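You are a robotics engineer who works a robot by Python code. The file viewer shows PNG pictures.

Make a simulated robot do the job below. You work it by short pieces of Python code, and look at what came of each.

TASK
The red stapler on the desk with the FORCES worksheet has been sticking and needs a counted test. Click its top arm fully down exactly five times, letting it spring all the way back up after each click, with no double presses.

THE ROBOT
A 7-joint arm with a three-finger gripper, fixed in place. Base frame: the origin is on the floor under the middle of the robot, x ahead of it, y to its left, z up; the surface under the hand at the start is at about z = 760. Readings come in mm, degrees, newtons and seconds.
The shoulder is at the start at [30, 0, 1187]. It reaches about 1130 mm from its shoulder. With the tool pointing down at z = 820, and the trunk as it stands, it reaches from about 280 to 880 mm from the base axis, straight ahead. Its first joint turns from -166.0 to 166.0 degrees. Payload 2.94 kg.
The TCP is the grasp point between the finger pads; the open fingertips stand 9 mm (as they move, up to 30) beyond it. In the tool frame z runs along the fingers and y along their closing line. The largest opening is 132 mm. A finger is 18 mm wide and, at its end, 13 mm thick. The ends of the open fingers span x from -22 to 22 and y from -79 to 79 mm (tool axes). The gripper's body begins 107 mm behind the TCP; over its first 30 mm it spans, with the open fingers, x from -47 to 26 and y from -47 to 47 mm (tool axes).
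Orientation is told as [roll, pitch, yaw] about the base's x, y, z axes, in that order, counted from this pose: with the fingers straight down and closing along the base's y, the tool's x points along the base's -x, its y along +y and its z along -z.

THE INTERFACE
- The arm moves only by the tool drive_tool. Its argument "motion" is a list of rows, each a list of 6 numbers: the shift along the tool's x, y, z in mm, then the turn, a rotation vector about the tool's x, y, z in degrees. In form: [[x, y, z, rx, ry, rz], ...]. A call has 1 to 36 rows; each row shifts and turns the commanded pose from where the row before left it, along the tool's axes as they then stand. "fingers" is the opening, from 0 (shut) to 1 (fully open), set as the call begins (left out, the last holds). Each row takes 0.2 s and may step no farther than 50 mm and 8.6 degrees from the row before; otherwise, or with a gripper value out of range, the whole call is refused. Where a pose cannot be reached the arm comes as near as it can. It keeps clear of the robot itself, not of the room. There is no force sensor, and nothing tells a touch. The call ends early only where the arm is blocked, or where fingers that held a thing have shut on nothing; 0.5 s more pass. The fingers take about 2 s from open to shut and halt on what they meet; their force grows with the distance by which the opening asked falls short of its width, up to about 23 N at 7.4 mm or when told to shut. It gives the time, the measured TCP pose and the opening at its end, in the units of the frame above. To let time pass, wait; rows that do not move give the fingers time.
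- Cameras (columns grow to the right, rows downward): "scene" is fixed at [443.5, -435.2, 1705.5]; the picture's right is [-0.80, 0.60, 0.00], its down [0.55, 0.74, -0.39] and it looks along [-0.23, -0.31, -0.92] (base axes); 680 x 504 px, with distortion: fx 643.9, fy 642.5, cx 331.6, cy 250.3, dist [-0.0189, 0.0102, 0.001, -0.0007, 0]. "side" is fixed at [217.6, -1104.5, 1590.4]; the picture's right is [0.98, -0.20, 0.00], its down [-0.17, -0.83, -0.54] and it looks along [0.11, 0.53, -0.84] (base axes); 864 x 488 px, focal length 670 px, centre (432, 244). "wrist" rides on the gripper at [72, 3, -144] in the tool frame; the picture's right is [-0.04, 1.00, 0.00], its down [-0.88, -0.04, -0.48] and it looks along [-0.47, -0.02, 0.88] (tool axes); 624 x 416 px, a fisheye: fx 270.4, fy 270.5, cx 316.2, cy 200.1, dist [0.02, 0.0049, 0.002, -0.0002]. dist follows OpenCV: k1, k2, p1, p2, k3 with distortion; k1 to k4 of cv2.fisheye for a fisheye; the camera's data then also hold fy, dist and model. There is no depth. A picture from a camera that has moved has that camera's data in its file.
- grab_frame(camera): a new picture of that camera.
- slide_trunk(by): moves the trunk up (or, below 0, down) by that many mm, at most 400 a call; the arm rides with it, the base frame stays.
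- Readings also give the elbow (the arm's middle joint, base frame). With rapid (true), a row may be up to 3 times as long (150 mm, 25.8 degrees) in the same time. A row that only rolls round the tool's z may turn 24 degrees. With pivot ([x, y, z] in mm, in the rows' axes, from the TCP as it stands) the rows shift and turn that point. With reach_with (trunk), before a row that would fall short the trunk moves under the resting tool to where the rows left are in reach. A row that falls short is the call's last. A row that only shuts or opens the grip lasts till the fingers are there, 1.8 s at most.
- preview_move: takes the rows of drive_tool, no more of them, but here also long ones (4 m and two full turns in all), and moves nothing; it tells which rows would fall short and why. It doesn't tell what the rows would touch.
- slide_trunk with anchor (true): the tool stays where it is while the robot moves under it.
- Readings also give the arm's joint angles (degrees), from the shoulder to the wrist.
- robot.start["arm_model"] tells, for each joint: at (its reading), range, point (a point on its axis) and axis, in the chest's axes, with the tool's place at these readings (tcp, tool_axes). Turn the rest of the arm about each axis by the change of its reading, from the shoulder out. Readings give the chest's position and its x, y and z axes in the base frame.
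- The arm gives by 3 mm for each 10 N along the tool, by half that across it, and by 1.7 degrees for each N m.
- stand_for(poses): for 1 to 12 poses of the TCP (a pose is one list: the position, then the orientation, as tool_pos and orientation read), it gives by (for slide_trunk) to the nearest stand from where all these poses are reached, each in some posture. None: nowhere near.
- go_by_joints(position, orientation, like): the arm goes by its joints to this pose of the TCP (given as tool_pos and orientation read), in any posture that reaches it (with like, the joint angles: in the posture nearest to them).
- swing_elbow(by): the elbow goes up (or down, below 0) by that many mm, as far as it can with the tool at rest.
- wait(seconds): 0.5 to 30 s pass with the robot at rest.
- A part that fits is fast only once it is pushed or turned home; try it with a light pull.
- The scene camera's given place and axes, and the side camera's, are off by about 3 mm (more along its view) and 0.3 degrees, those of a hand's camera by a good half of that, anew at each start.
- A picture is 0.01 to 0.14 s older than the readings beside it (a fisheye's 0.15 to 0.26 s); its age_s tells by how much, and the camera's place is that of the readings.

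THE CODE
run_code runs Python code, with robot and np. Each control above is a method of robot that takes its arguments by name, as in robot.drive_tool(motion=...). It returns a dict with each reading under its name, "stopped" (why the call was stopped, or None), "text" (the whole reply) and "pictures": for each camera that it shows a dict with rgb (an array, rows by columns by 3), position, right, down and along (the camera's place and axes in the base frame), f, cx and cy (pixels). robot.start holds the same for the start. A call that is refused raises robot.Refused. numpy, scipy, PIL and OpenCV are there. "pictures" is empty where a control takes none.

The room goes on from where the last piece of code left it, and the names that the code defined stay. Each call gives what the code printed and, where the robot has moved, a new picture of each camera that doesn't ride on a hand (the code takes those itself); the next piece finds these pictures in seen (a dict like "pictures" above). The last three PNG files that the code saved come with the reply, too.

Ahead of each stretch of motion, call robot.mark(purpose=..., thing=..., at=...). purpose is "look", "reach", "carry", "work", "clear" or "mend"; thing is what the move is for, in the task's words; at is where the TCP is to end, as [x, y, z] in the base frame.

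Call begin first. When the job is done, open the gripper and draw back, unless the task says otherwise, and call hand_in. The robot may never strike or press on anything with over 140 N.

Request:
begin()

```text
The code runs in /workdir/runs/start0.
clock: 0.0
tool_pos: [49.4, -460.0, 1019.5]
orientation: [0.1, 0.0, 0.0]
gripper_width: 132.2
joint angles: [87.6, 4.6, 25.0, 111.3, 0.0, 39.0, -87.6]
elbow: [37.4, -165.6, 1583.6]
trunk travel left (down, up): [-250.0, 290.0]
chest position: [-0.3, -2.8, 1186.4]
chest axes: [[1.0, 0.0, -0.0006], [0.0, 1.0, 0.0023], [0.0006, -0.0023, 1.0]]
at 0 s; pictures: scene, side
```

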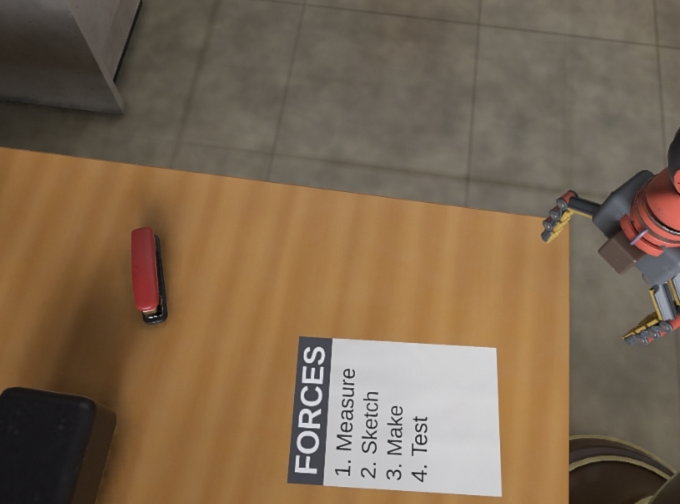

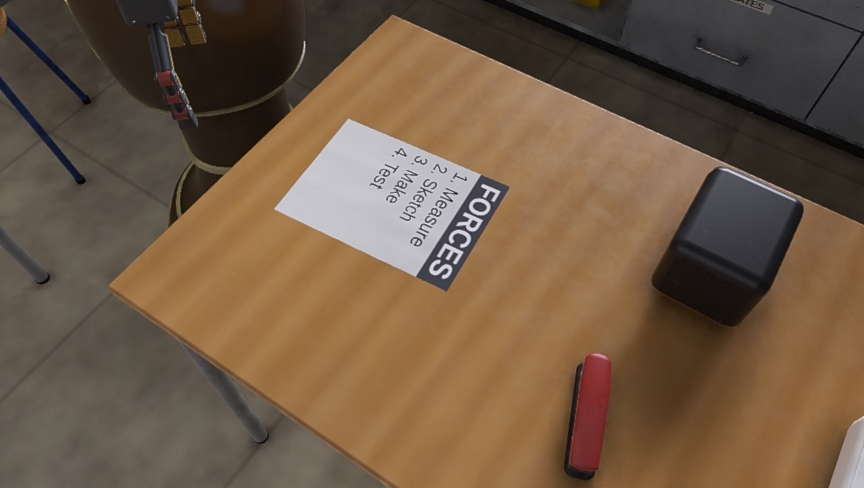

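```python
import cv2, json
from PIL import Image
s=robot.start
for k,v in s.items():
    if k!='pictures': print(k,v)
for c,p in s['pictures'].items():
    print(c,{k:v for k,v in p.items() if k!='rgb'})
def crop(rgb,x0,y0,x1,y1,k,name):
    im=cv2.resize(np.ascontiguousarray(rgb[y0:y1,x0:x1]),None,fx=k,fy=k,interpolation=cv2.INTER_CUBIC)
    Image.fromarray(im).save(name)
crop(s['pictures']['scene']['rgb'],100,210,200,340,8,'a.png')
crop(s['pictures']['side']['rgb'],530,340,650,488,7,'b.png')
w=robot.grab_frame(camera='wrist')
print({k:v for k,v in w['pictures']['wrist'].items() if k!='rgb'})
Image.fromarray(w['pictures']['wrist']['rgb']).save('w.png')
```

```text
stopped None
text clock: 0.0
tool_pos: [49.4, -460.0, 1019.5]
orientation: [0.1, 0.0, 0.0]
gripper_width: 132.2
joint angles: [87.6, 4.6, 25.0, 111.3, 0.0, 39.0, -87.6]
elbow: [37.4, -165.6, 1583.6]
trunk travel left (down, up): [-250.0, 290.0]
chest position: [-0.3, -2.8, 1186.4]
chest axes: [[1.0, 0.0, -0.0006], [0.0, 1.0, 0.0023], [0.0006, -0.0023, 1.0]]
clock 0.0
tool_pos [49.4, -460.0, 1019.5]
orientation [0.1, 0.0, 0.0]
gripper_width 132.2
joint angles [87.6, 4.6, 25.0, 111.3, 0.0, 39.0, -87.6]
elbow [37.4, -165.6, 1583.6]
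trunk travel left (down, up) [-250.0, 290.0]
chest position [-0.3, -2.8, 1186.4]
chest axes [[1.0, 0.0, -0.0006], [0.0, 1.0, 0.0023], [0.0006, -0.0023, 1.0]]
arm_model {'at': [87.55, 4.57, 25.02, 111.34, -0.01, 39.0, -87.55], 'range': [[-164.0, 164.0], [-84.0, 118.0], [-26.0, 95.0], [2.0, 147.0], [-164.0, 164.0], [-115.0, 115.0], [-172.0, 172.0]], 'point': [[29.4, 2.3, -176.9], [29.3, 2.8, 1.1], [29.9, -14.5, 224.0], [36.1, -160.5, 398.3], [41.0, -276.1, 322.2], [48.7, -453.4, 104.6], [48.8, -453.7, 34.6]], 'axis': [[0.0006, -0.0023, -1.0], [0.9991, 0.0427, 0.0005], [0.9991, 0.0427, 0.0005], [0.9991, 0.0427, 0.0005], [0.0274, -0.6315, -0.7749], [0.9991, 0.0428, 0.0004], [0.0006, -0.0036, -1.0]], 'slides': [False, False, False, False, False, False, False], 'tcp': [48.9, -454.4, -163.3], 'tool_axes': [[-1.0, -0.0001, -0.0006], [-0.0001, 1.0, -0.0036], [0.0006, -0.0036, -1.0]]}
scene {'position': array([ 443.5, -435.2, 1705.5]), 'right': array([-0.8017,  0.5978,  0.    ]), 'down': array([ 0.5511,  0.7391, -0.3873]), 'along': array([-0.2315, -0.3105, -0.922 ]), 'f': 643.9, 'cx': 331.6, 'cy': 250.3, 'fy': 642.5, 'dist': array([-0.0189,  0.0102,  0.001 , -0.0007,  0.    ]), 'model': 'radial', 'age_s': 0.046}
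wrist {'position': array([ -21.2, -455.8, 1162.6]), 'right': array([4.360e-02, 9.991e-01, 7.000e-04]), 'down': array([ 0.8791, -0.0387,  0.4751]), 'along': array([ 0.4746, -0.0201, -0.8799]), 'f': 270.4, 'cx': 316.2, 'cy': 200.1, 'fy': 270.5, 'dist': array([ 0.02  ,  0.0049,  0.002 , -0.0002]), 'model': 'fisheye', 'age_s': 0.243}
side {'position': array([  217.6, -1104.5,  1590.4]), 'right': array([ 0.9801, -0.1985,  0.    ]), 'down': array([-0.1676, -0.8275, -0.5358]), 'along': array([ 0.1064,  0.5252, -0.8443]), 'f': 670.4, 'cx': 432.0, 'cy': 244.0, 'age_s': 0.05}
{'position': array([ -21.2, -455.8, 1162.6]), 'right': array([4.360e-02, 9.991e-01, 7.000e-04]), 'down': array([ 0.8791, -0.0387,  0.4751]), 'along': array([ 0.4746, -0.0201, -0.8799]), 'f': 270.4, 'cx': 316.2, 'cy': 200.1, 'fy': 270.5, 'dist': array([ 0.02  ,  0.0049,  0.002 , -0.0002]), 'model': 'fisheye', 'age_s': 0.243}
at 0 s; pictures: a.png, b.png, w.png
```

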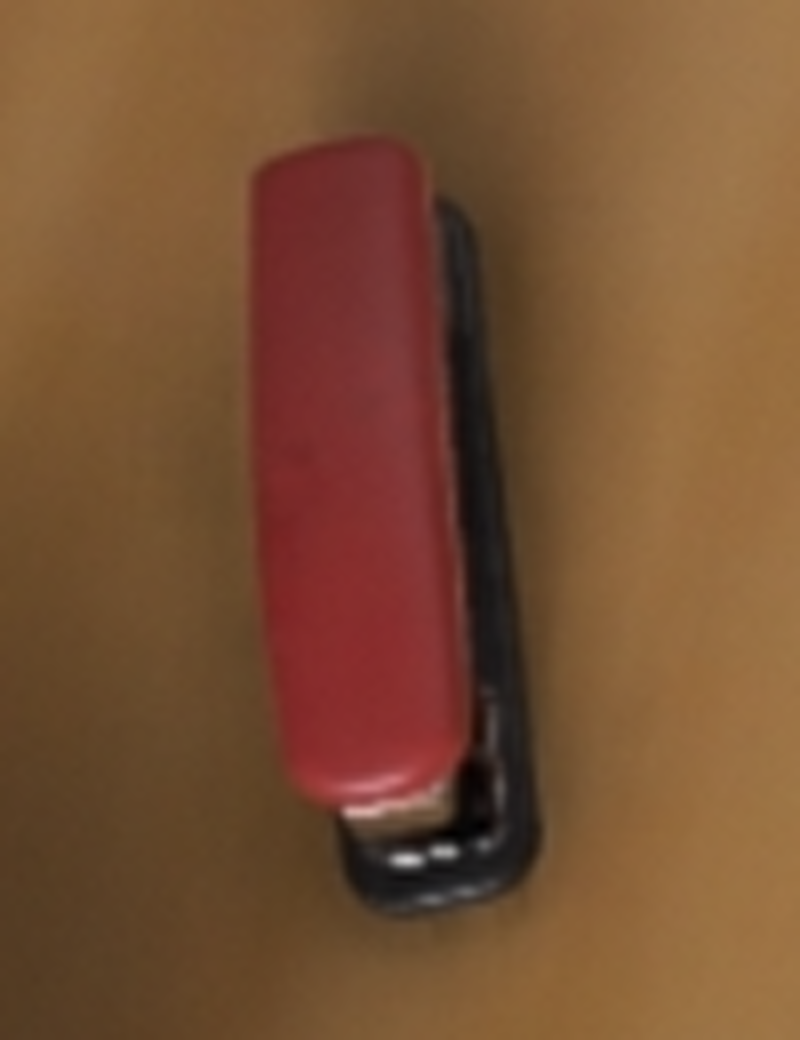

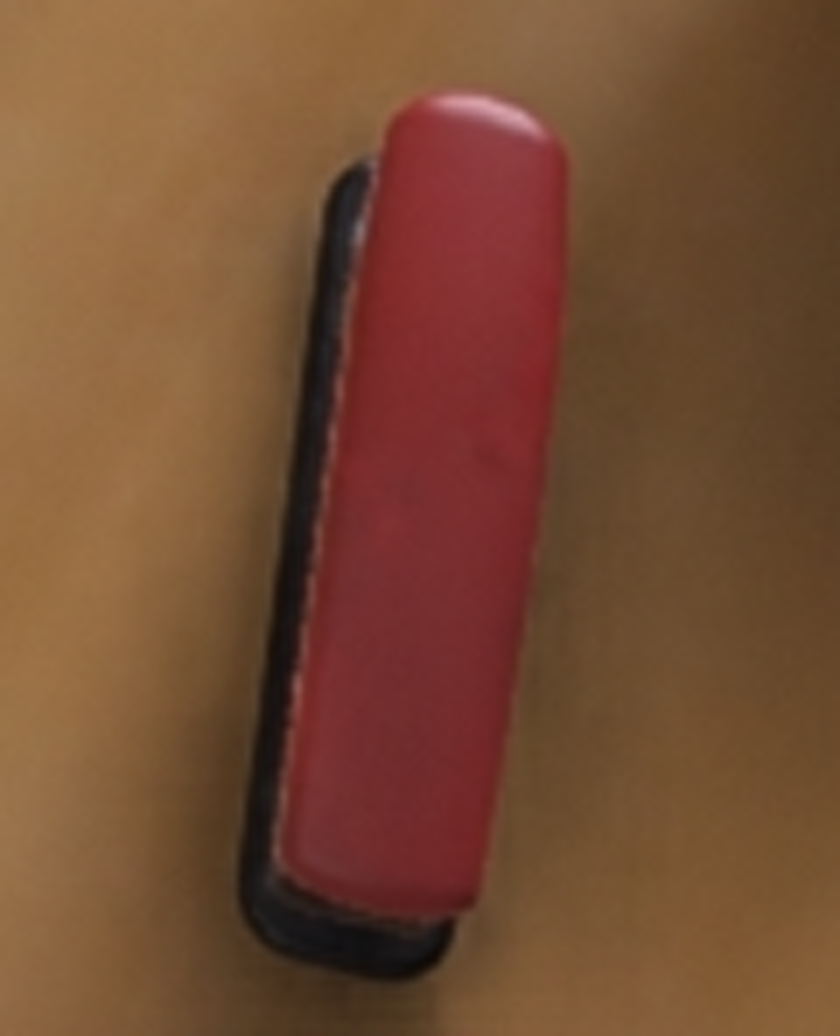

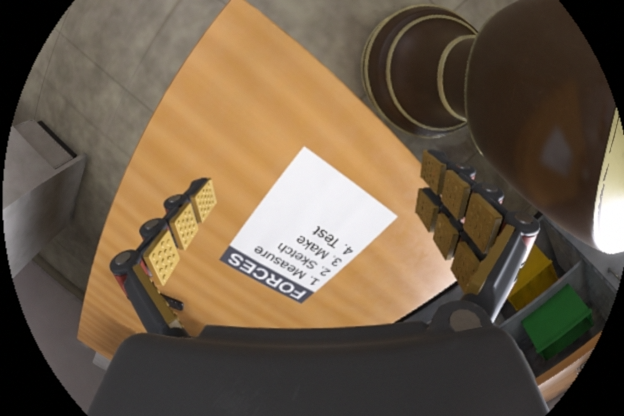

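```python
def Kof(p): return np.array([[p['f'],0,p['cx']],[0,p.get('fy',p['f']),p['cy']],[0,0,1.]])
def Rof(p): return np.array([p['right'],p['down'],p['along']])
def ray(p,u,v):
    pt=np.array([[[u,v]]],float)
    if p.get('model')=='fisheye':
        n=cv2.fisheye.undistortPoints(pt,Kof(p),np.array(p['dist'],float))[0,0]
    elif 'dist' in p:
        n=cv2.undistortPoints(pt,Kof(p),np.array(p['dist'],float))[0,0]
    else:
        n=[(u-p['cx'])/p['f'],(v-p['cy'])/p['f']]
    d=Rof(p).T@np.array([n[0],n[1],1]); return np.array(p['position'],float),d/np.linalg.norm(d)
def proj(p,X):
    X=np.atleast_2d(np.array(X,float)); c=(X-p['position'])@Rof(p).T
    if p.get('model')=='fisheye':
        return cv2.fisheye.projectPoints(c[None],np.zeros(3),np.zeros(3),Kof(p),np.array(p['dist'],float))[0][0]
    return cv2.projectPoints(c,np.zeros(3),np.zeros(3),Kof(p),np.array(p.get('dist',np.zeros(5)),float))[0][:,0]
def onz(p,u,v,z):
    o,d=ray(p,u,v); return o+d*(z-o[2])/d[2]
def tri(*obs):
    A=np.zeros((3,3));b=np.zeros(3);rs=[]
    for p,u,v in obs:
        o,d=ray(p,u,v);M=np.eye(3)-np.outer(d,d);A+=M;b+=M@o;rs.append((o,M))
    X=np.linalg.solve(A,b); return X.round(1),[round(float(np.linalg.norm(M@(X-o))),1) for o,M in rs]
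P0=s['pictures']; sc=P0['scene']; sd=P0['side']; wr=P0['wrist']
# paper corners
print(tri((sc,299.5,336.5),(sd,446,292),(wr,219,259)))
print(tri((sc,287.5,483),(sd,510,186),(wr,303,304)))
print(tri((sc,496.5,348),(sd,274.5,209),(wr,304,146.5)))
print(tri((sc,501.5,496),(sd,349,119.5),(wr,397.5,215.5)))
print('desk corner',tri((sc,569,219),(sd,110,287)))
# stapler
def a(u,v): return (sc,100+(u+.5)/8-.5,210+(v+.5)/8-.5)
def b(u,v): return (sd,530+(u+.5)/7-.5,340+(v+.5)/7-.5)
print('red end near(+y)',tri(a(375,785),b(480,105)))
print('red end far(-y)',tri(a(335,145),b(375,900)))
print('spot',tri(a(295,445),b(487,452)))
print('base near', onz(*a(440,905),765), 'base far',onz(*b(340,970),765))
crop(sc['rgb'],500,130,680,370,5,'a.png')
crop(sd['rgb'],100,0,260,150,6,'b.png')
crop(wr['rgb'],60,120,580,400,2.5,'w.png')
```

```text
(array([ 327. , -670. ,  757.5]), [2.0, 1.6, 1.4])
(array([ 463.1, -507.8,  759.6]), [2.0, 1.1, 1.2])
(array([ 101.4, -478.8,  759.1]), [1.3, 1.1, 1.0])
(array([ 236.4, -318.6,  757. ]), [1.1, 1.1, 0.6])
desk corner (array([-138.1, -567. ,  758.5]), [0.5, 0.5])
red end near(+y) (array([ 487. , -822.5,  814.4]), [1.8, 1.8])
red end far(-y) (array([ 428.6, -947.2,  798.7]), [1.1, 1.1])
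spot (array([ 465.1, -885.2,  821.6]), [1.8, 1.8])
base near [ 493.359703   -816.70026041  765.        ] base far [ 426.88015624 -950.11897558  765.        ]
at 0 s; pictures: a.png, b.png, w.png
```

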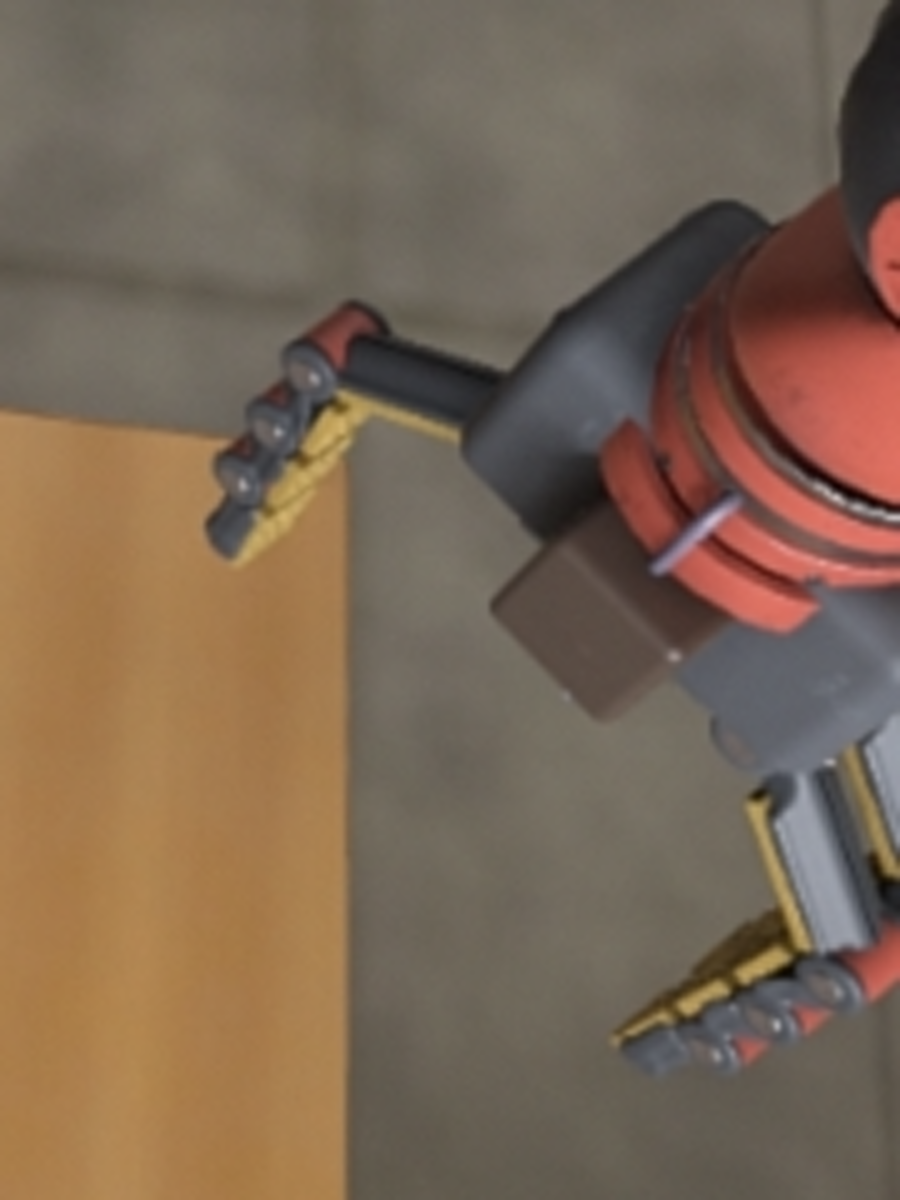

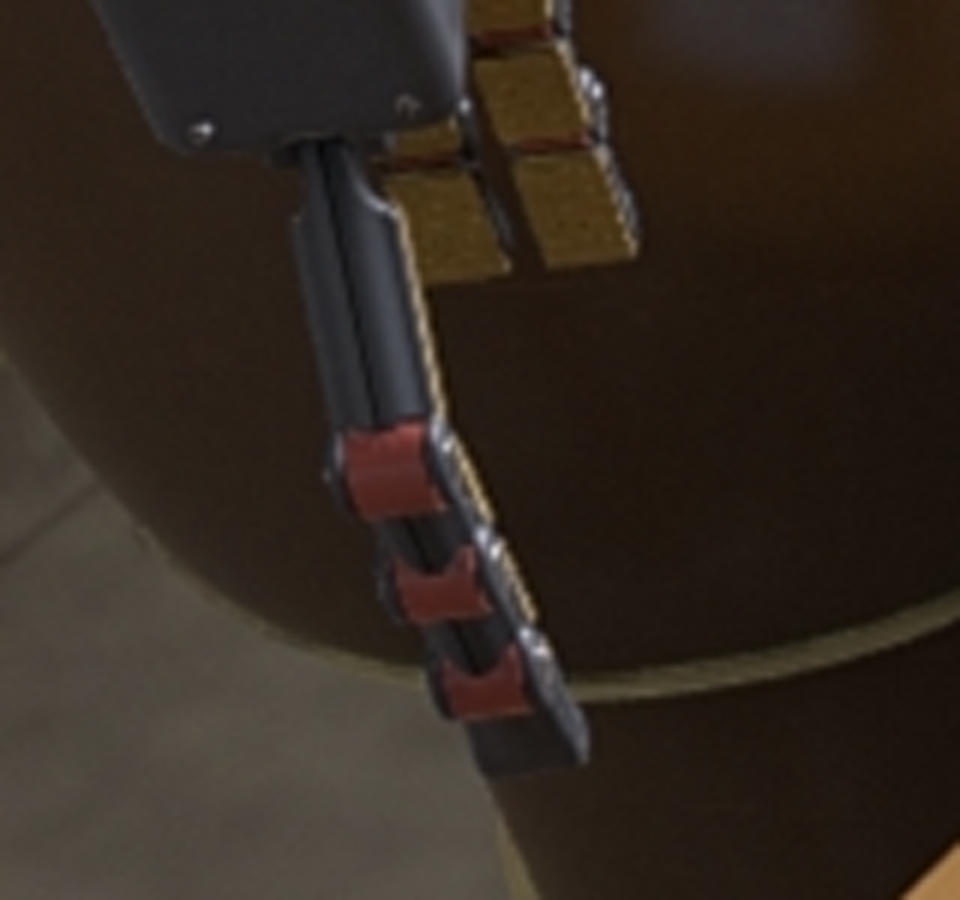

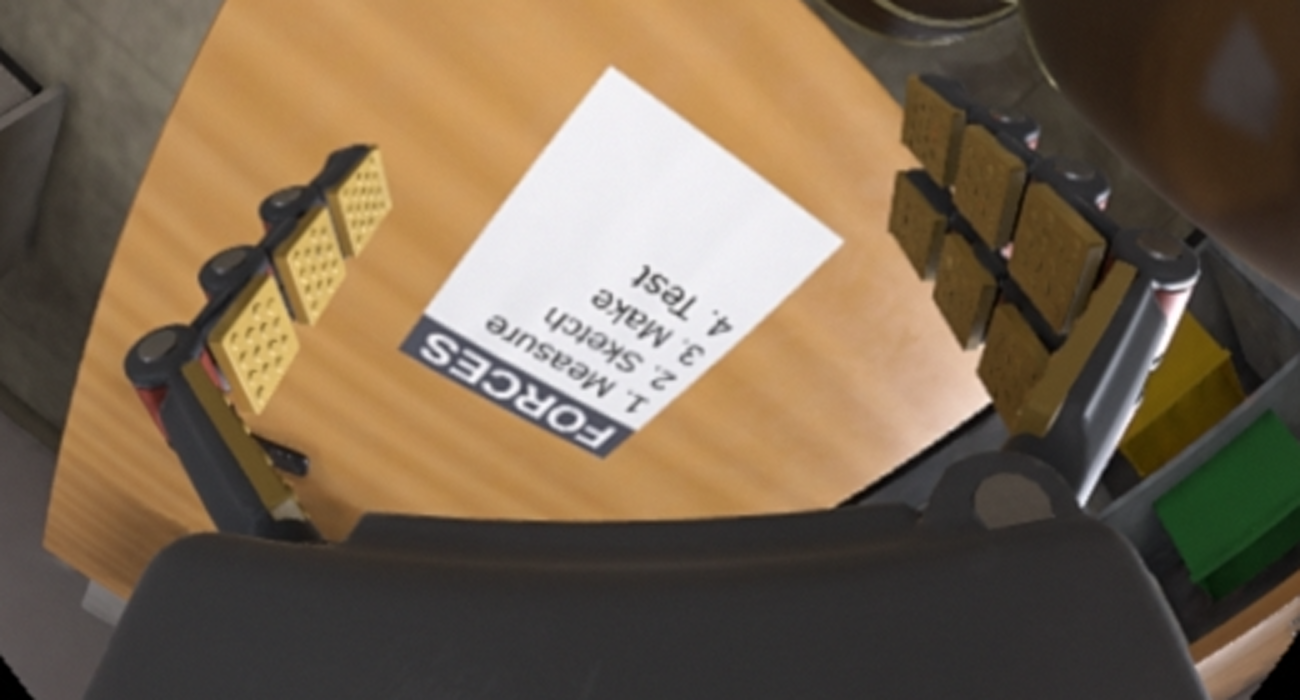

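```python
def avg(cam,n=8):
    ps=[robot.grab_frame(camera=cam)['pictures'][cam] for _ in range(n)]
    p=dict(ps[-1]); p['rgb']=np.mean([q['rgb'].astype(float) for q in ps],0).round().astype(np.uint8); return p
def gam(rgb,g=0.55): return (255*(rgb/255.)**g).astype(np.uint8)
sc0=avg('scene'); sd0=avg('side'); wr0=avg('wrist')
crop(gam(sc0['rgb']),110,215,190,335,9,'a.png')
crop(gam(sd0['rgb']),540,345,640,488,8,'b.png')
crop(gam(wr0['rgb']),140,275,205,325,14,'w.png')
from scipy.spatial.transform import Rotation as Rot
R0=np.diag([-1.,1,-1])
def Rtool(o): return Rot.from_euler('xyz',o,degrees=True).as_matrix()@R0
def ori(R): return Rot.from_matrix(R@R0.T).as_euler('xyz',degrees=True)
for name,P in (('near',[480,-838,800]),('far',[436,-932,800])):
  for t in (0,15,20,25,30,35,40,45,50):
    R=Rtool([0,-t,-62]); tcp=np.array(P)-R[:,2]*25
    try:
        r=robot.stand_for(poses=[list(tcp)+[0,-t,-62]]); print(name,t,r['text'][:150].replace('\n',' | '))
    except Exception as e: print(name,t,e)
```

```text
near 0 by: None
near 15 by: None
near 20 by: None
near 25 by: None
near 30 by: -100.0
near 35 by: -100.0
near 40 by: -100.0
near 45 by: -100.0
near 50 by: -100.0
far 0 by: None
far 15 by: None
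far 20 by: None
far 25 by: None
far 30 by: None
far 35 by: None
far 40 by: None
far 45 by: -100.0
far 50 by: -100.0
at 0 s; pictures: scene, side, a.png, b.png, w.png
```

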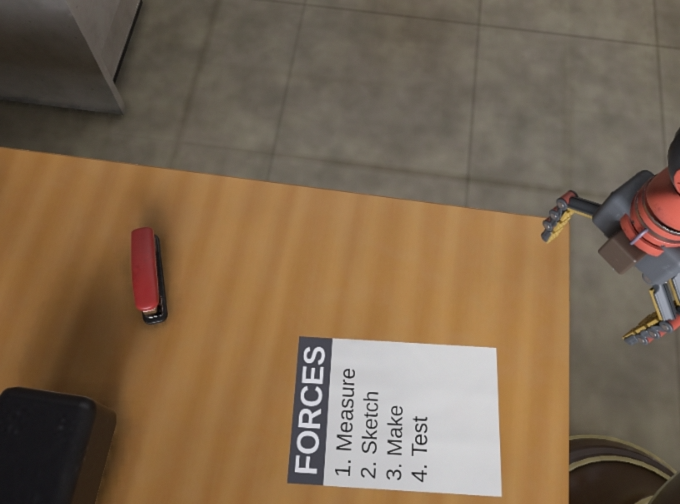

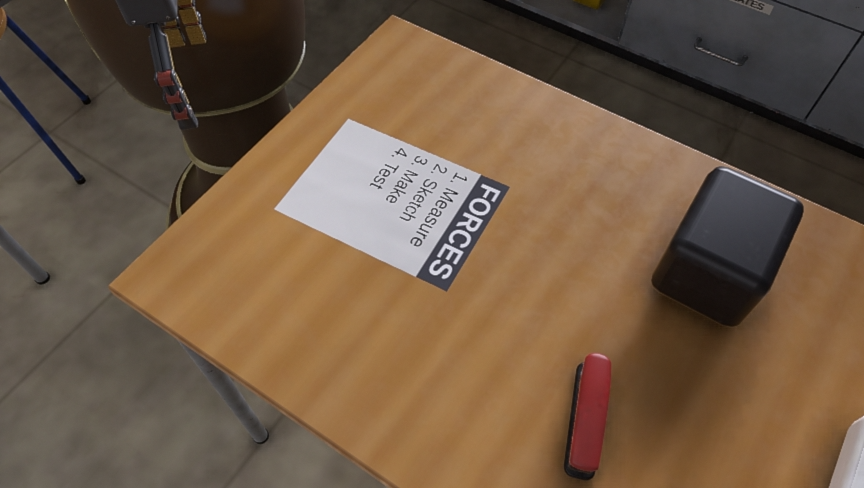

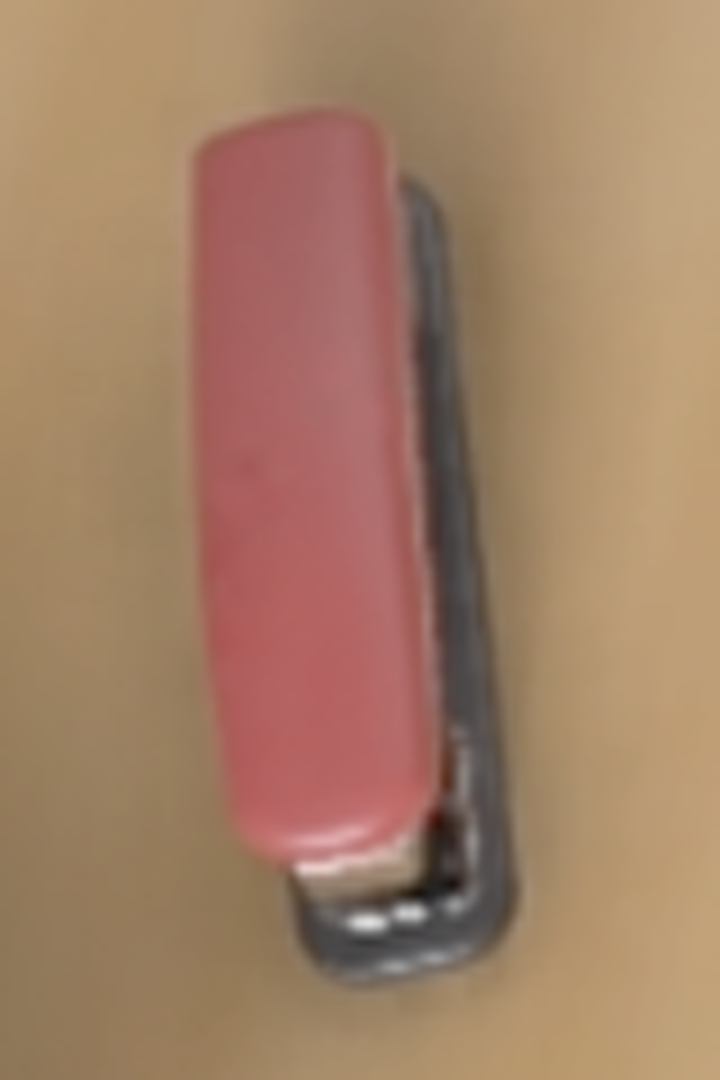

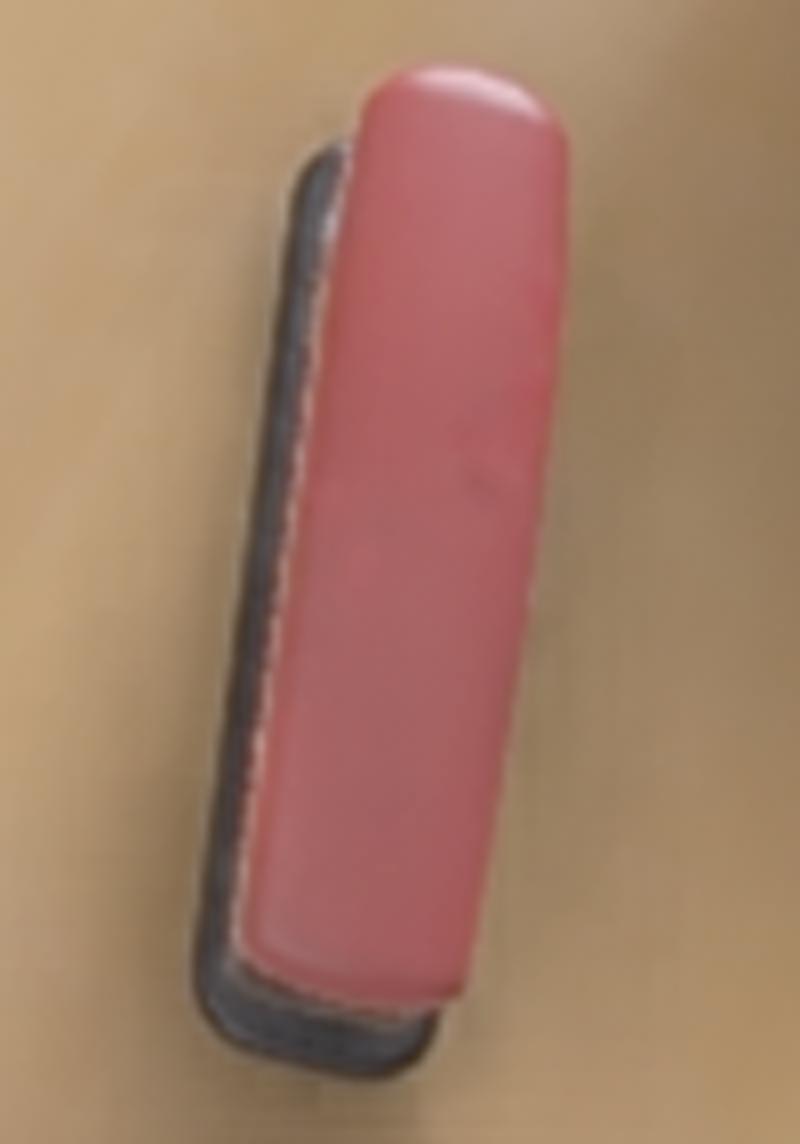

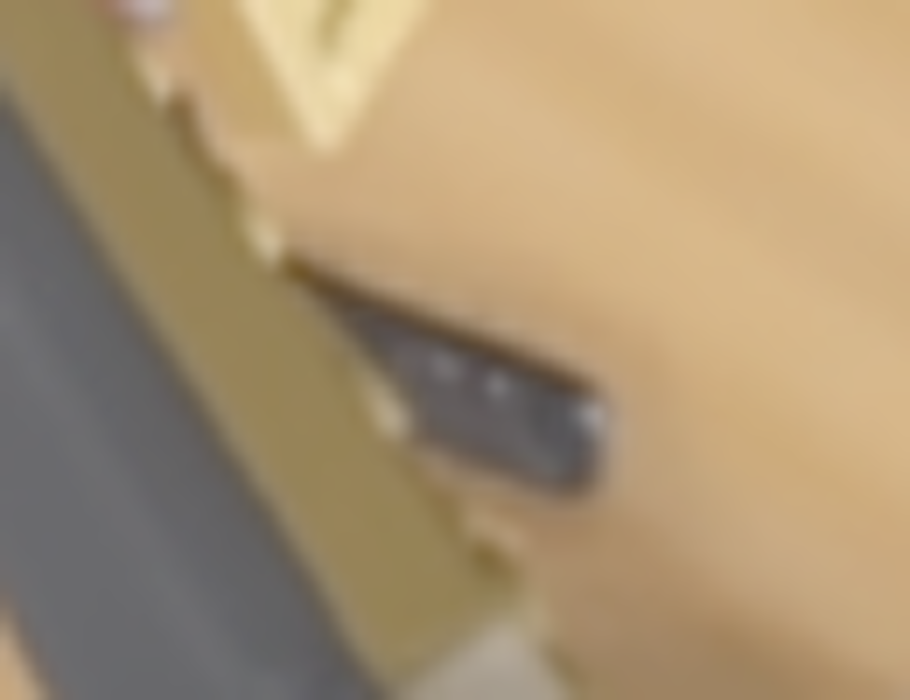

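```python
c1=onz(sd,110,287,759); c2=onz(sd,393,15,759); d=(c2-c1)/np.linalg.norm(c2-c1); print(c1,c2,'edge dist',abs(c1[0]*d[1]-c1[1]*d[0]))
for u,v in [(305,5),(305,40),(295,75),(68,3),(90,50),(120,90)]:
    o,dd=ray(sd,u,v); t=-(o[:2]@dd[:2])/(dd[:2]@dd[:2]); X=o+t*dd; print((u,v),np.hypot(*X[:2]).round(),X[2].round())
cur_p=np.array(s['tool_pos']); cur_R=Rtool(s['orientation'])
def rows_from(p,R,poses):
    rows=[]
    for p2,R2 in poses:
        rows.append(list(R.T@(p2-p))+list(Rot.from_matrix(R.T@R2).as_rotvec(degrees=True))); p,R=p2,R2
    return [[float(x) for x in r] for r in rows]
tip=np.array([22,5,25.])
for yaw in (-62,-75,-85):
  for t in (24,27,30,33,36,40):
    R=Rtool([0,-t,yaw]); 
    poses=[(np.array([480,-838,z])-R@tip,R) for z in (860,820,780)]
    r=robot.preview_move(motion=rows_from(cur_p,cur_R,poses))
    r2=robot.stand_for(poses=[list(p)+[0,-t,yaw] for p,_ in poses])
    print(yaw,t,r2['text'],'|',r['text'][:330].replace('\n',' | '))
```

```text
[-137.32399462 -567.56092612  759.        ] [351.66629967 -74.28483488 759.        ] edge dist 302.0458458001289
(305, 5) 192.0 746.0
(305, 40) 179.0 662.0
(295, 75) 144.0 570.0
(68, 3) 201.0 868.0
(90, 50) 207.0 772.0
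(120, 90) 194.0 666.0
-62 24 by: None | every row is in reach
-62 27 by: None | every row is in reach
-62 30 by: None | every row is in reach
-62 33 by: -100.0 | every row is in reach
-62 36 by: -100.0 | every row is in reach
-62 40 by: -100.0 | every row is in reach
-75 24 by: None | every row is in reach
-75 27 by: None | every row is in reach
-75 30 by: None | every row is in reach
-75 33 by: -100.0 | every row is in reach
-75 36 by: -100.0 | every row is in reach
-75 40 by: -100.0 | every row is in reach
-85 24 by: None | every row is in reach
-85 27 by: None | every row is in reach
-85 30 by: None | every row is in reach
-85 33 by: -100.0 | every row is in reach
-85 36 by: -100.0 | every row is in reach
-85 40 by: -100.0 | every row is in reach
at 0 s; pictures: scene, side
```

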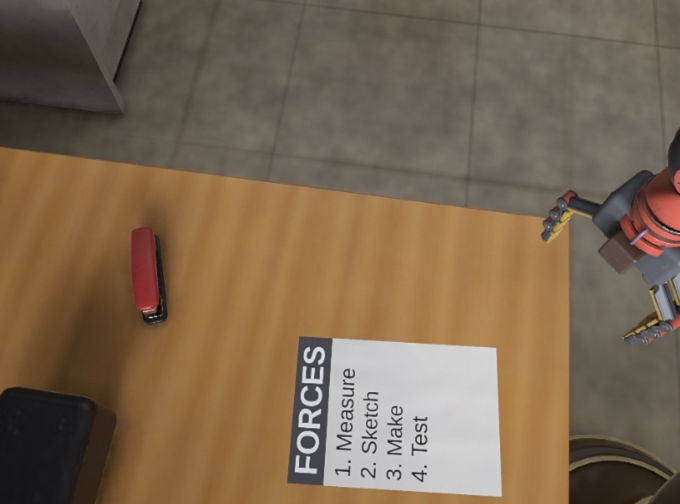

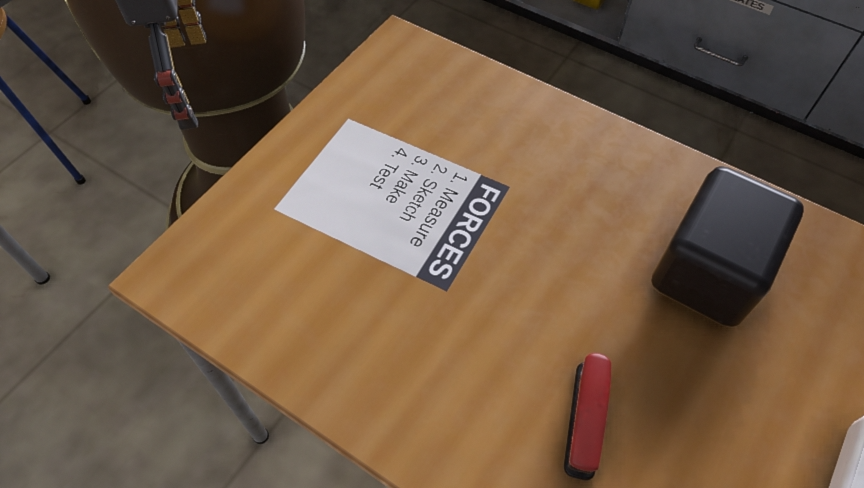

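```python
from scipy.spatial.transform import Slerp
def ease(n):
    v=np.minimum(1,np.minimum(np.arange(1,n+1),np.arange(n,0,-1))/3.); return np.cumsum(v)/v.sum()
def path(p,R,p2,R2,n):
    sl=Slerp([0,1],Rot.from_matrix([R,R2])); return [(p+(p2-p)*t,sl(min(t,1)).as_matrix()) for t in ease(n)]
def go(poses,**kw):
    global cur_p,cur_R,last
    last=robot.drive_tool(motion=rows_from(cur_p,cur_R,poses),**kw)
    cur_p,cur_R=poses[-1]
    print(last['text']); print('stopped',last['stopped'],'cmd',cur_p.round(1),ori(cur_R).round(1),'err',(np.array(last['tool_pos'])-cur_p).round(1))
    return last
Rp=Rtool([0,-28,-75])
tgt=np.array([415,-780,872])-Rp@tip
poses=path(cur_p,cur_R,tgt,Rp,15)
print(robot.preview_move(motion=rows_from(cur_p,cur_R,poses))['text'])
robot.mark(purpose='reach',thing='red stapler top arm',at=[float(x) for x in tgt])
go(poses,fingers=0)
wr1=avg('wrist'); sd1=avg('side'); sc1=avg('scene'); r1=last
crop(wr1['rgb'],0,0,624,416,2,'w.png')
```

```text
every row is in reach
clock: 4.3
tool_pos: [411.3, -786.8, 905.6]
orientation: [-0.3, -28.1, -74.9]
gripper_width: 0.2
joint angles: [62.3, 50.7, 17.6, 60.3, -15.0, 24.3, 24.9]
elbow: [215.8, -350.1, 1371.7]
joints allow a turn about the tool's z of: [150.0, -190.0]
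trunk travel left (down, up): [-250.0, 290.0]
chest position: [5.4, -4.9, 1186.3]
chest axes: [[1.0, 0.0, -0.0033], [0.0, 1.0, 0.0047], [0.0033, -0.0047, 1.0]]
stopped None cmd [ 412.2 -788.7  904.4] [ -0. -28. -75.] err [-0.9  1.9  1.2]
at 4 s; pictures: scene, side, w.png
```

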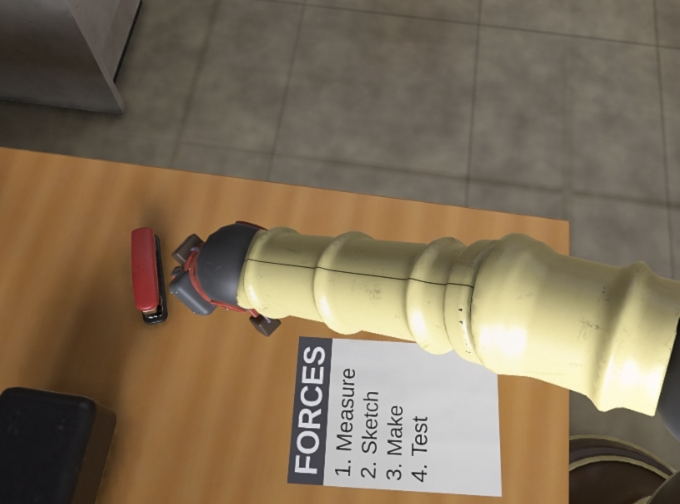

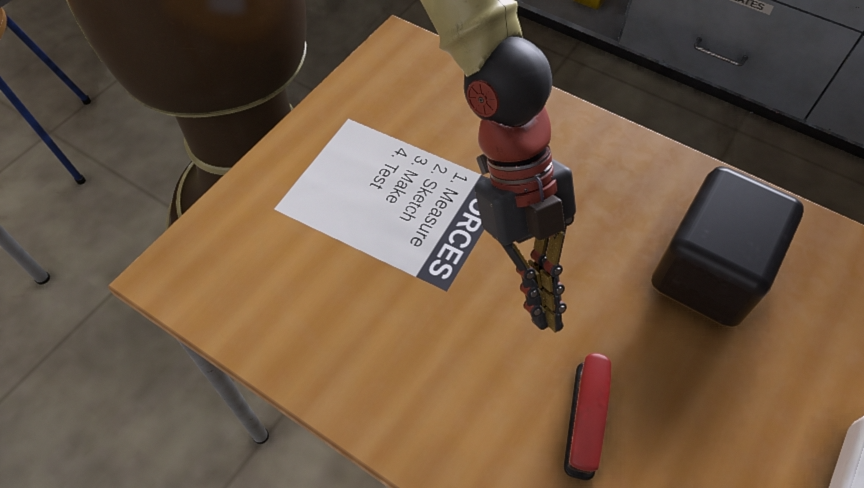

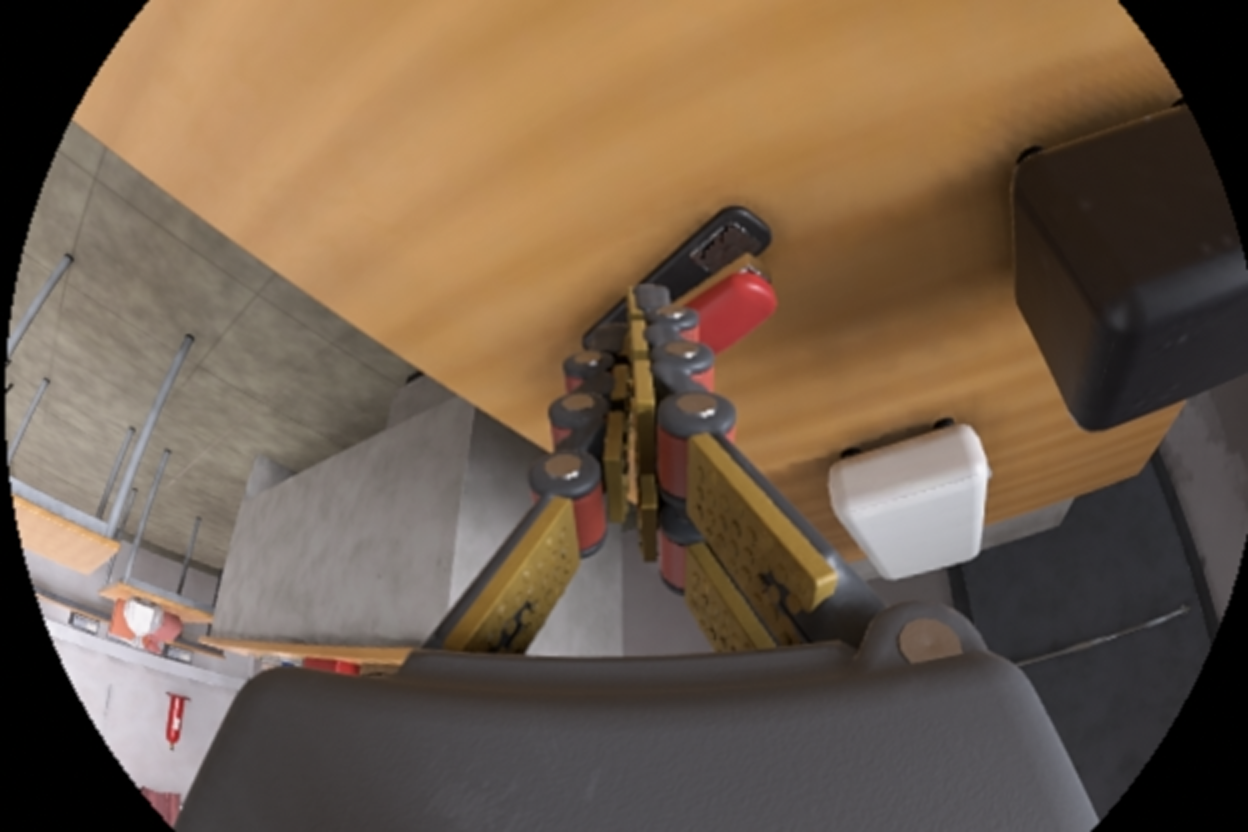

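```python
crop(gam(wr1['rgb'],.7),280,90,400,200,9,'w.png')
crop(gam(sd1['rgb'],.7),505,255,585,345,11,'b.png')
crop(gam(wr1['rgb'],.7),40,280,220,416,6,'a.png')
print({k:v for k,v in wr1.items() if k!='rgb'})
```

```text
{'position': array([ 382.8, -657.3,  999.3]), 'right': array([0.975 , 0.2216, 0.0173]), 'down': array([ 0.1083, -0.5417,  0.8336]), 'along': array([ 0.1941, -0.8109, -0.5521]), 'f': 270.4, 'cx': 316.2, 'cy': 200.1, 'fy': 270.5, 'dist': array([ 0.02  ,  0.0049,  0.002 , -0.0002]), 'model': 'fisheye', 'age_s': 0.233}
at 4 s; pictures: w.png, b.png, a.png
```

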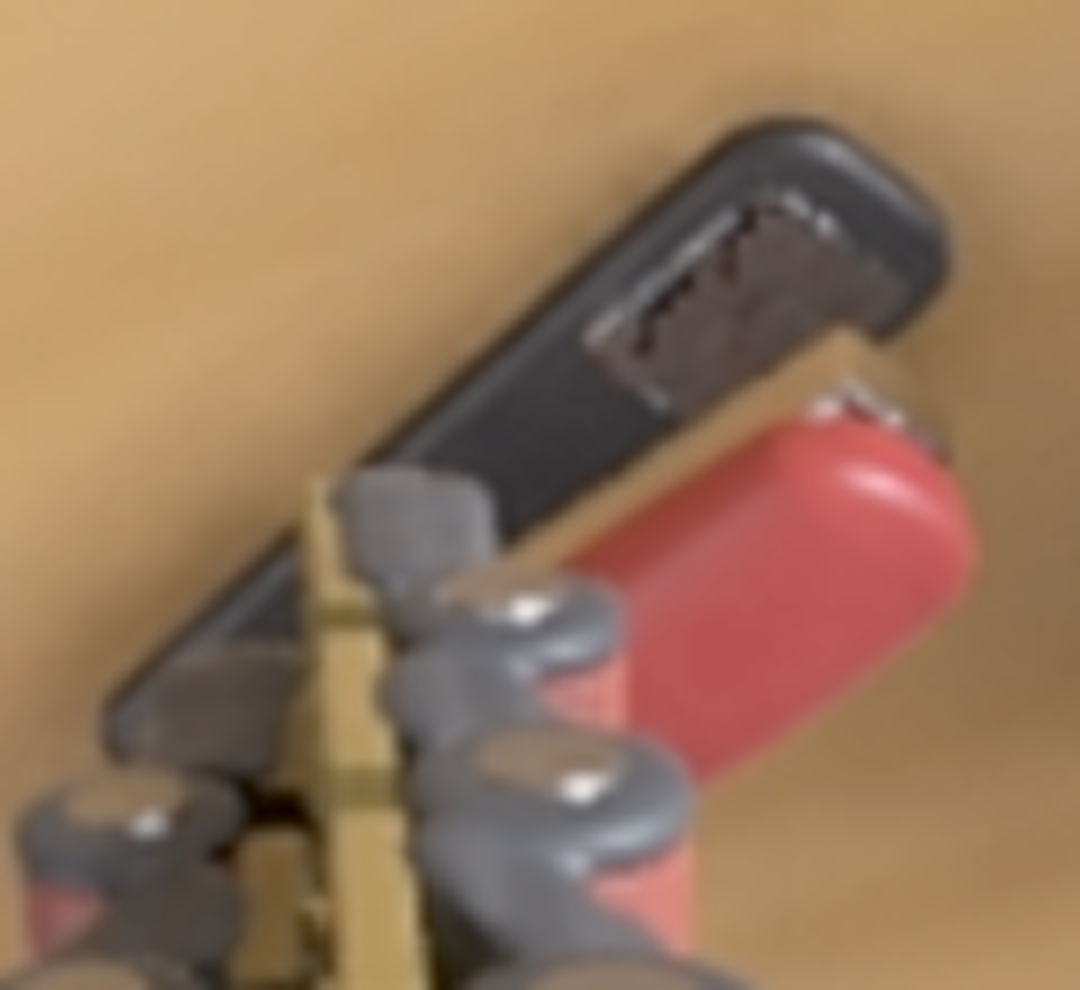

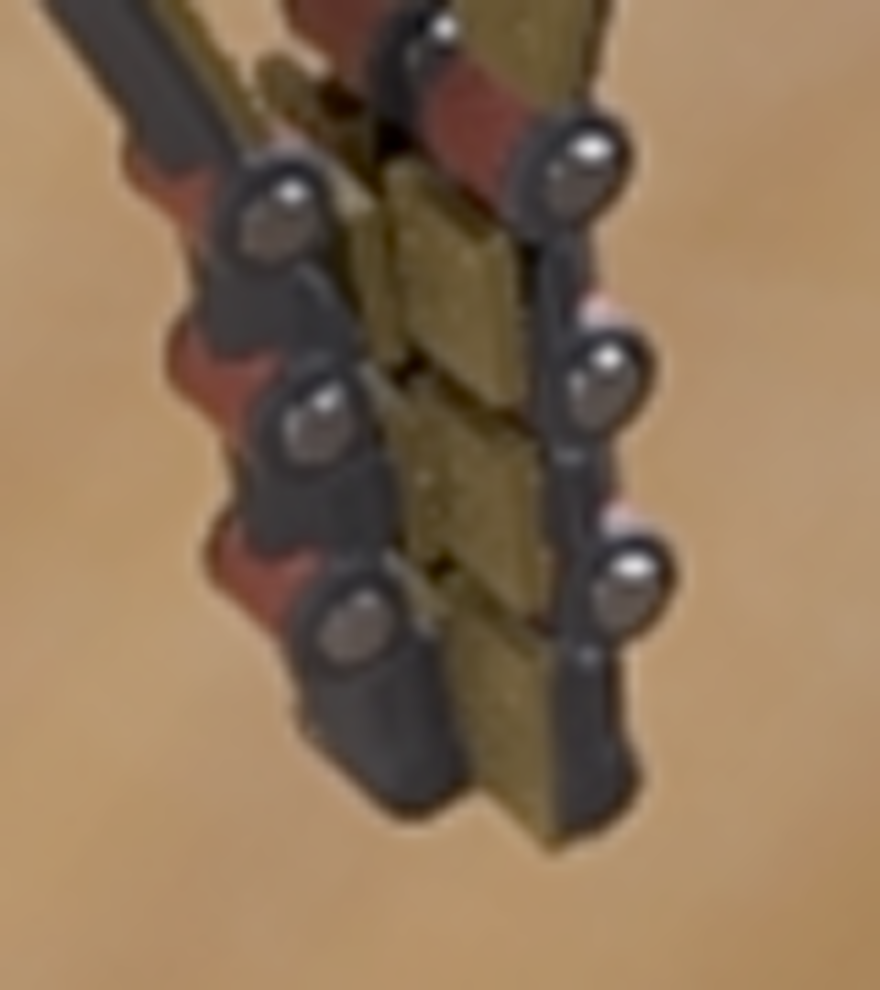

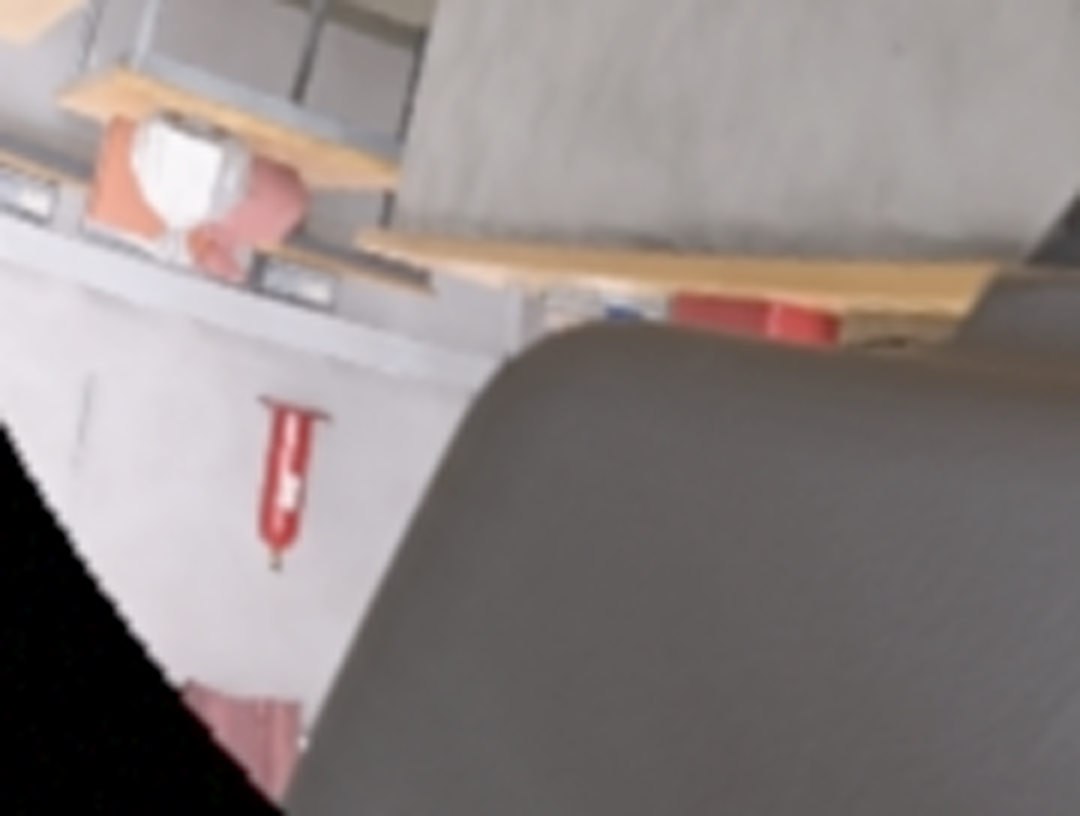

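```python
def cc(p,x0,y0,k): return lambda u,v:(p,x0+(u+.5)/k-.5,y0+(v+.5)/k-.5)
W=cc(wr1,280,90,9); S1=cc(sd1,505,255,11); A=cc(sc0,110,215,9); B=cc(sd0,540,345,8)
pm=np.array(r1['tool_pos']); Rm=Rtool(r1['orientation'])
def intool(obs,ax,val):
    o,d=ray(*obs); o=Rm.T@(o-pm); d=Rm.T@d; return (o+d*(val-o[ax])/d[ax]).round(1)
for u,v in [(318,478),(365,466),(480,478)]: print('wrist near finger',intool(W(u,v),0,22))
for u,v in [(190,650),(300,650)]: print('wrist single finger',intool(W(u,v),0,9))
print('side far finger pad corner',intool(S1(555,853),0,-22),intool(S1(555,853),1,0))
print('highlight',tri(W(880,485),A(325,838),B(470,85)))
print('mag bottom corner(-x side)',tri(W(845,328),A(422,880)))
print('mag top front',tri(W(880,410),A(345,862)))
print('anvil glints',tri(W(797,205),A(410,912)),tri(W(825,222),A(368,921)))
for z in (768,771,774):
    print(z,'anvil corners',[onz(*W(u,v),z).round(1) for u,v in [(770,185),(580,340),(668,412),(900,290)]])
print('base bottom edge',[onz(*W(u,v),759.5).round(1) for u,v in [(730,135),(550,300),(380,450),(280,545),(110,700)]])
# ortho views at the cap's height
ax=np.array([np.cos(np.radians(64.5)),np.sin(np.radians(64.5)),0]); lat=np.array([ax[1],-ax[0],0]); O=np.array([487,-822.5,0])
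def ortho(p,z,k=6):
    a_,l_=np.meshgrid(np.arange(-160,30,1/k),np.arange(-30,30,1/k))
    X=O+a_[...,None]*ax+l_[...,None]*lat; X[...,2]=z(a_) if callable(z) else z
    uv=proj(p,X.reshape(-1,3)).reshape(*a_.shape,2).astype(np.float32)
    im=cv2.remap(gam(p['rgb'],.7),uv[...,0],uv[...,1],cv2.INTER_CUBIC)
    for t in range(-160,30,10): cv2.line(im,((t+160)*k,0),((t+160)*k,60*k if t==0 else 15),(255,255,255),1)
    cv2.line(im,(0,30*k),(190*k,30*k),(255,255,255),1)
    return im
Image.fromarray(np.vstack([ortho(p,lambda a:814+0.11*a) for p in (sc0,sd0,wr1)])).save('a.png')
Image.fromarray(np.vstack([ortho(p,769) for p in (sc0,sd0,wr1)])).save('b.png')
```

```text
wrist near finger [22.   2.7 29.3]
wrist near finger [22.   6.2 32. ]
wrist near finger [22.  14.6 27.6]
wrist single finger [ 9.  -7.7 28.8]
wrist single finger [ 9.   0.7 27.7]
side far finger pad corner [-22.   -0.9  22.5] [-20.3   0.   24.2]
highlight (array([ 487.1, -823.3,  812. ]), [1.7, 3.0, 1.7])
mag bottom corner(-x side) (array([ 481.7, -817. ,  793.4]), [0.3, 0.3])
mag top front (array([ 490.1, -827.1,  794.1]), [0.2, 0.2])
anvil glints (array([ 487.9, -830.9,  751.6]), [0.2, 0.2]) (array([ 494.7, -836. ,  746.7]), [0.1, 0.1])
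768 anvil corners [array([ 476.8, -817.2,  768. ]), array([ 462. , -846.3,  768. ]), array([ 476.8, -855.6,  768. ]), array([ 498.5, -828.6,  768. ])]
771 anvil corners [array([ 475.6, -815.1,  771. ]), array([ 460.9, -843.9,  771. ]), array([ 475.5, -853. ,  771. ]), array([ 497. , -826.4,  771. ])]
774 anvil corners [array([ 474.4, -813.1,  774. ]), array([ 459.9, -841.4,  774. ]), array([ 474.3, -850.4,  774. ]), array([ 495.5, -824.1,  774. ])]
base bottom edge [array([ 472.8, -817. ,  759.5]), array([ 459.1, -847.6,  759.5]), array([ 444.2, -878.3,  759.5]), array([ 434.8, -899.2,  759.5]), array([ 416.5, -937.2,  759.5])]
at 4 s; pictures: a.png, b.png
```

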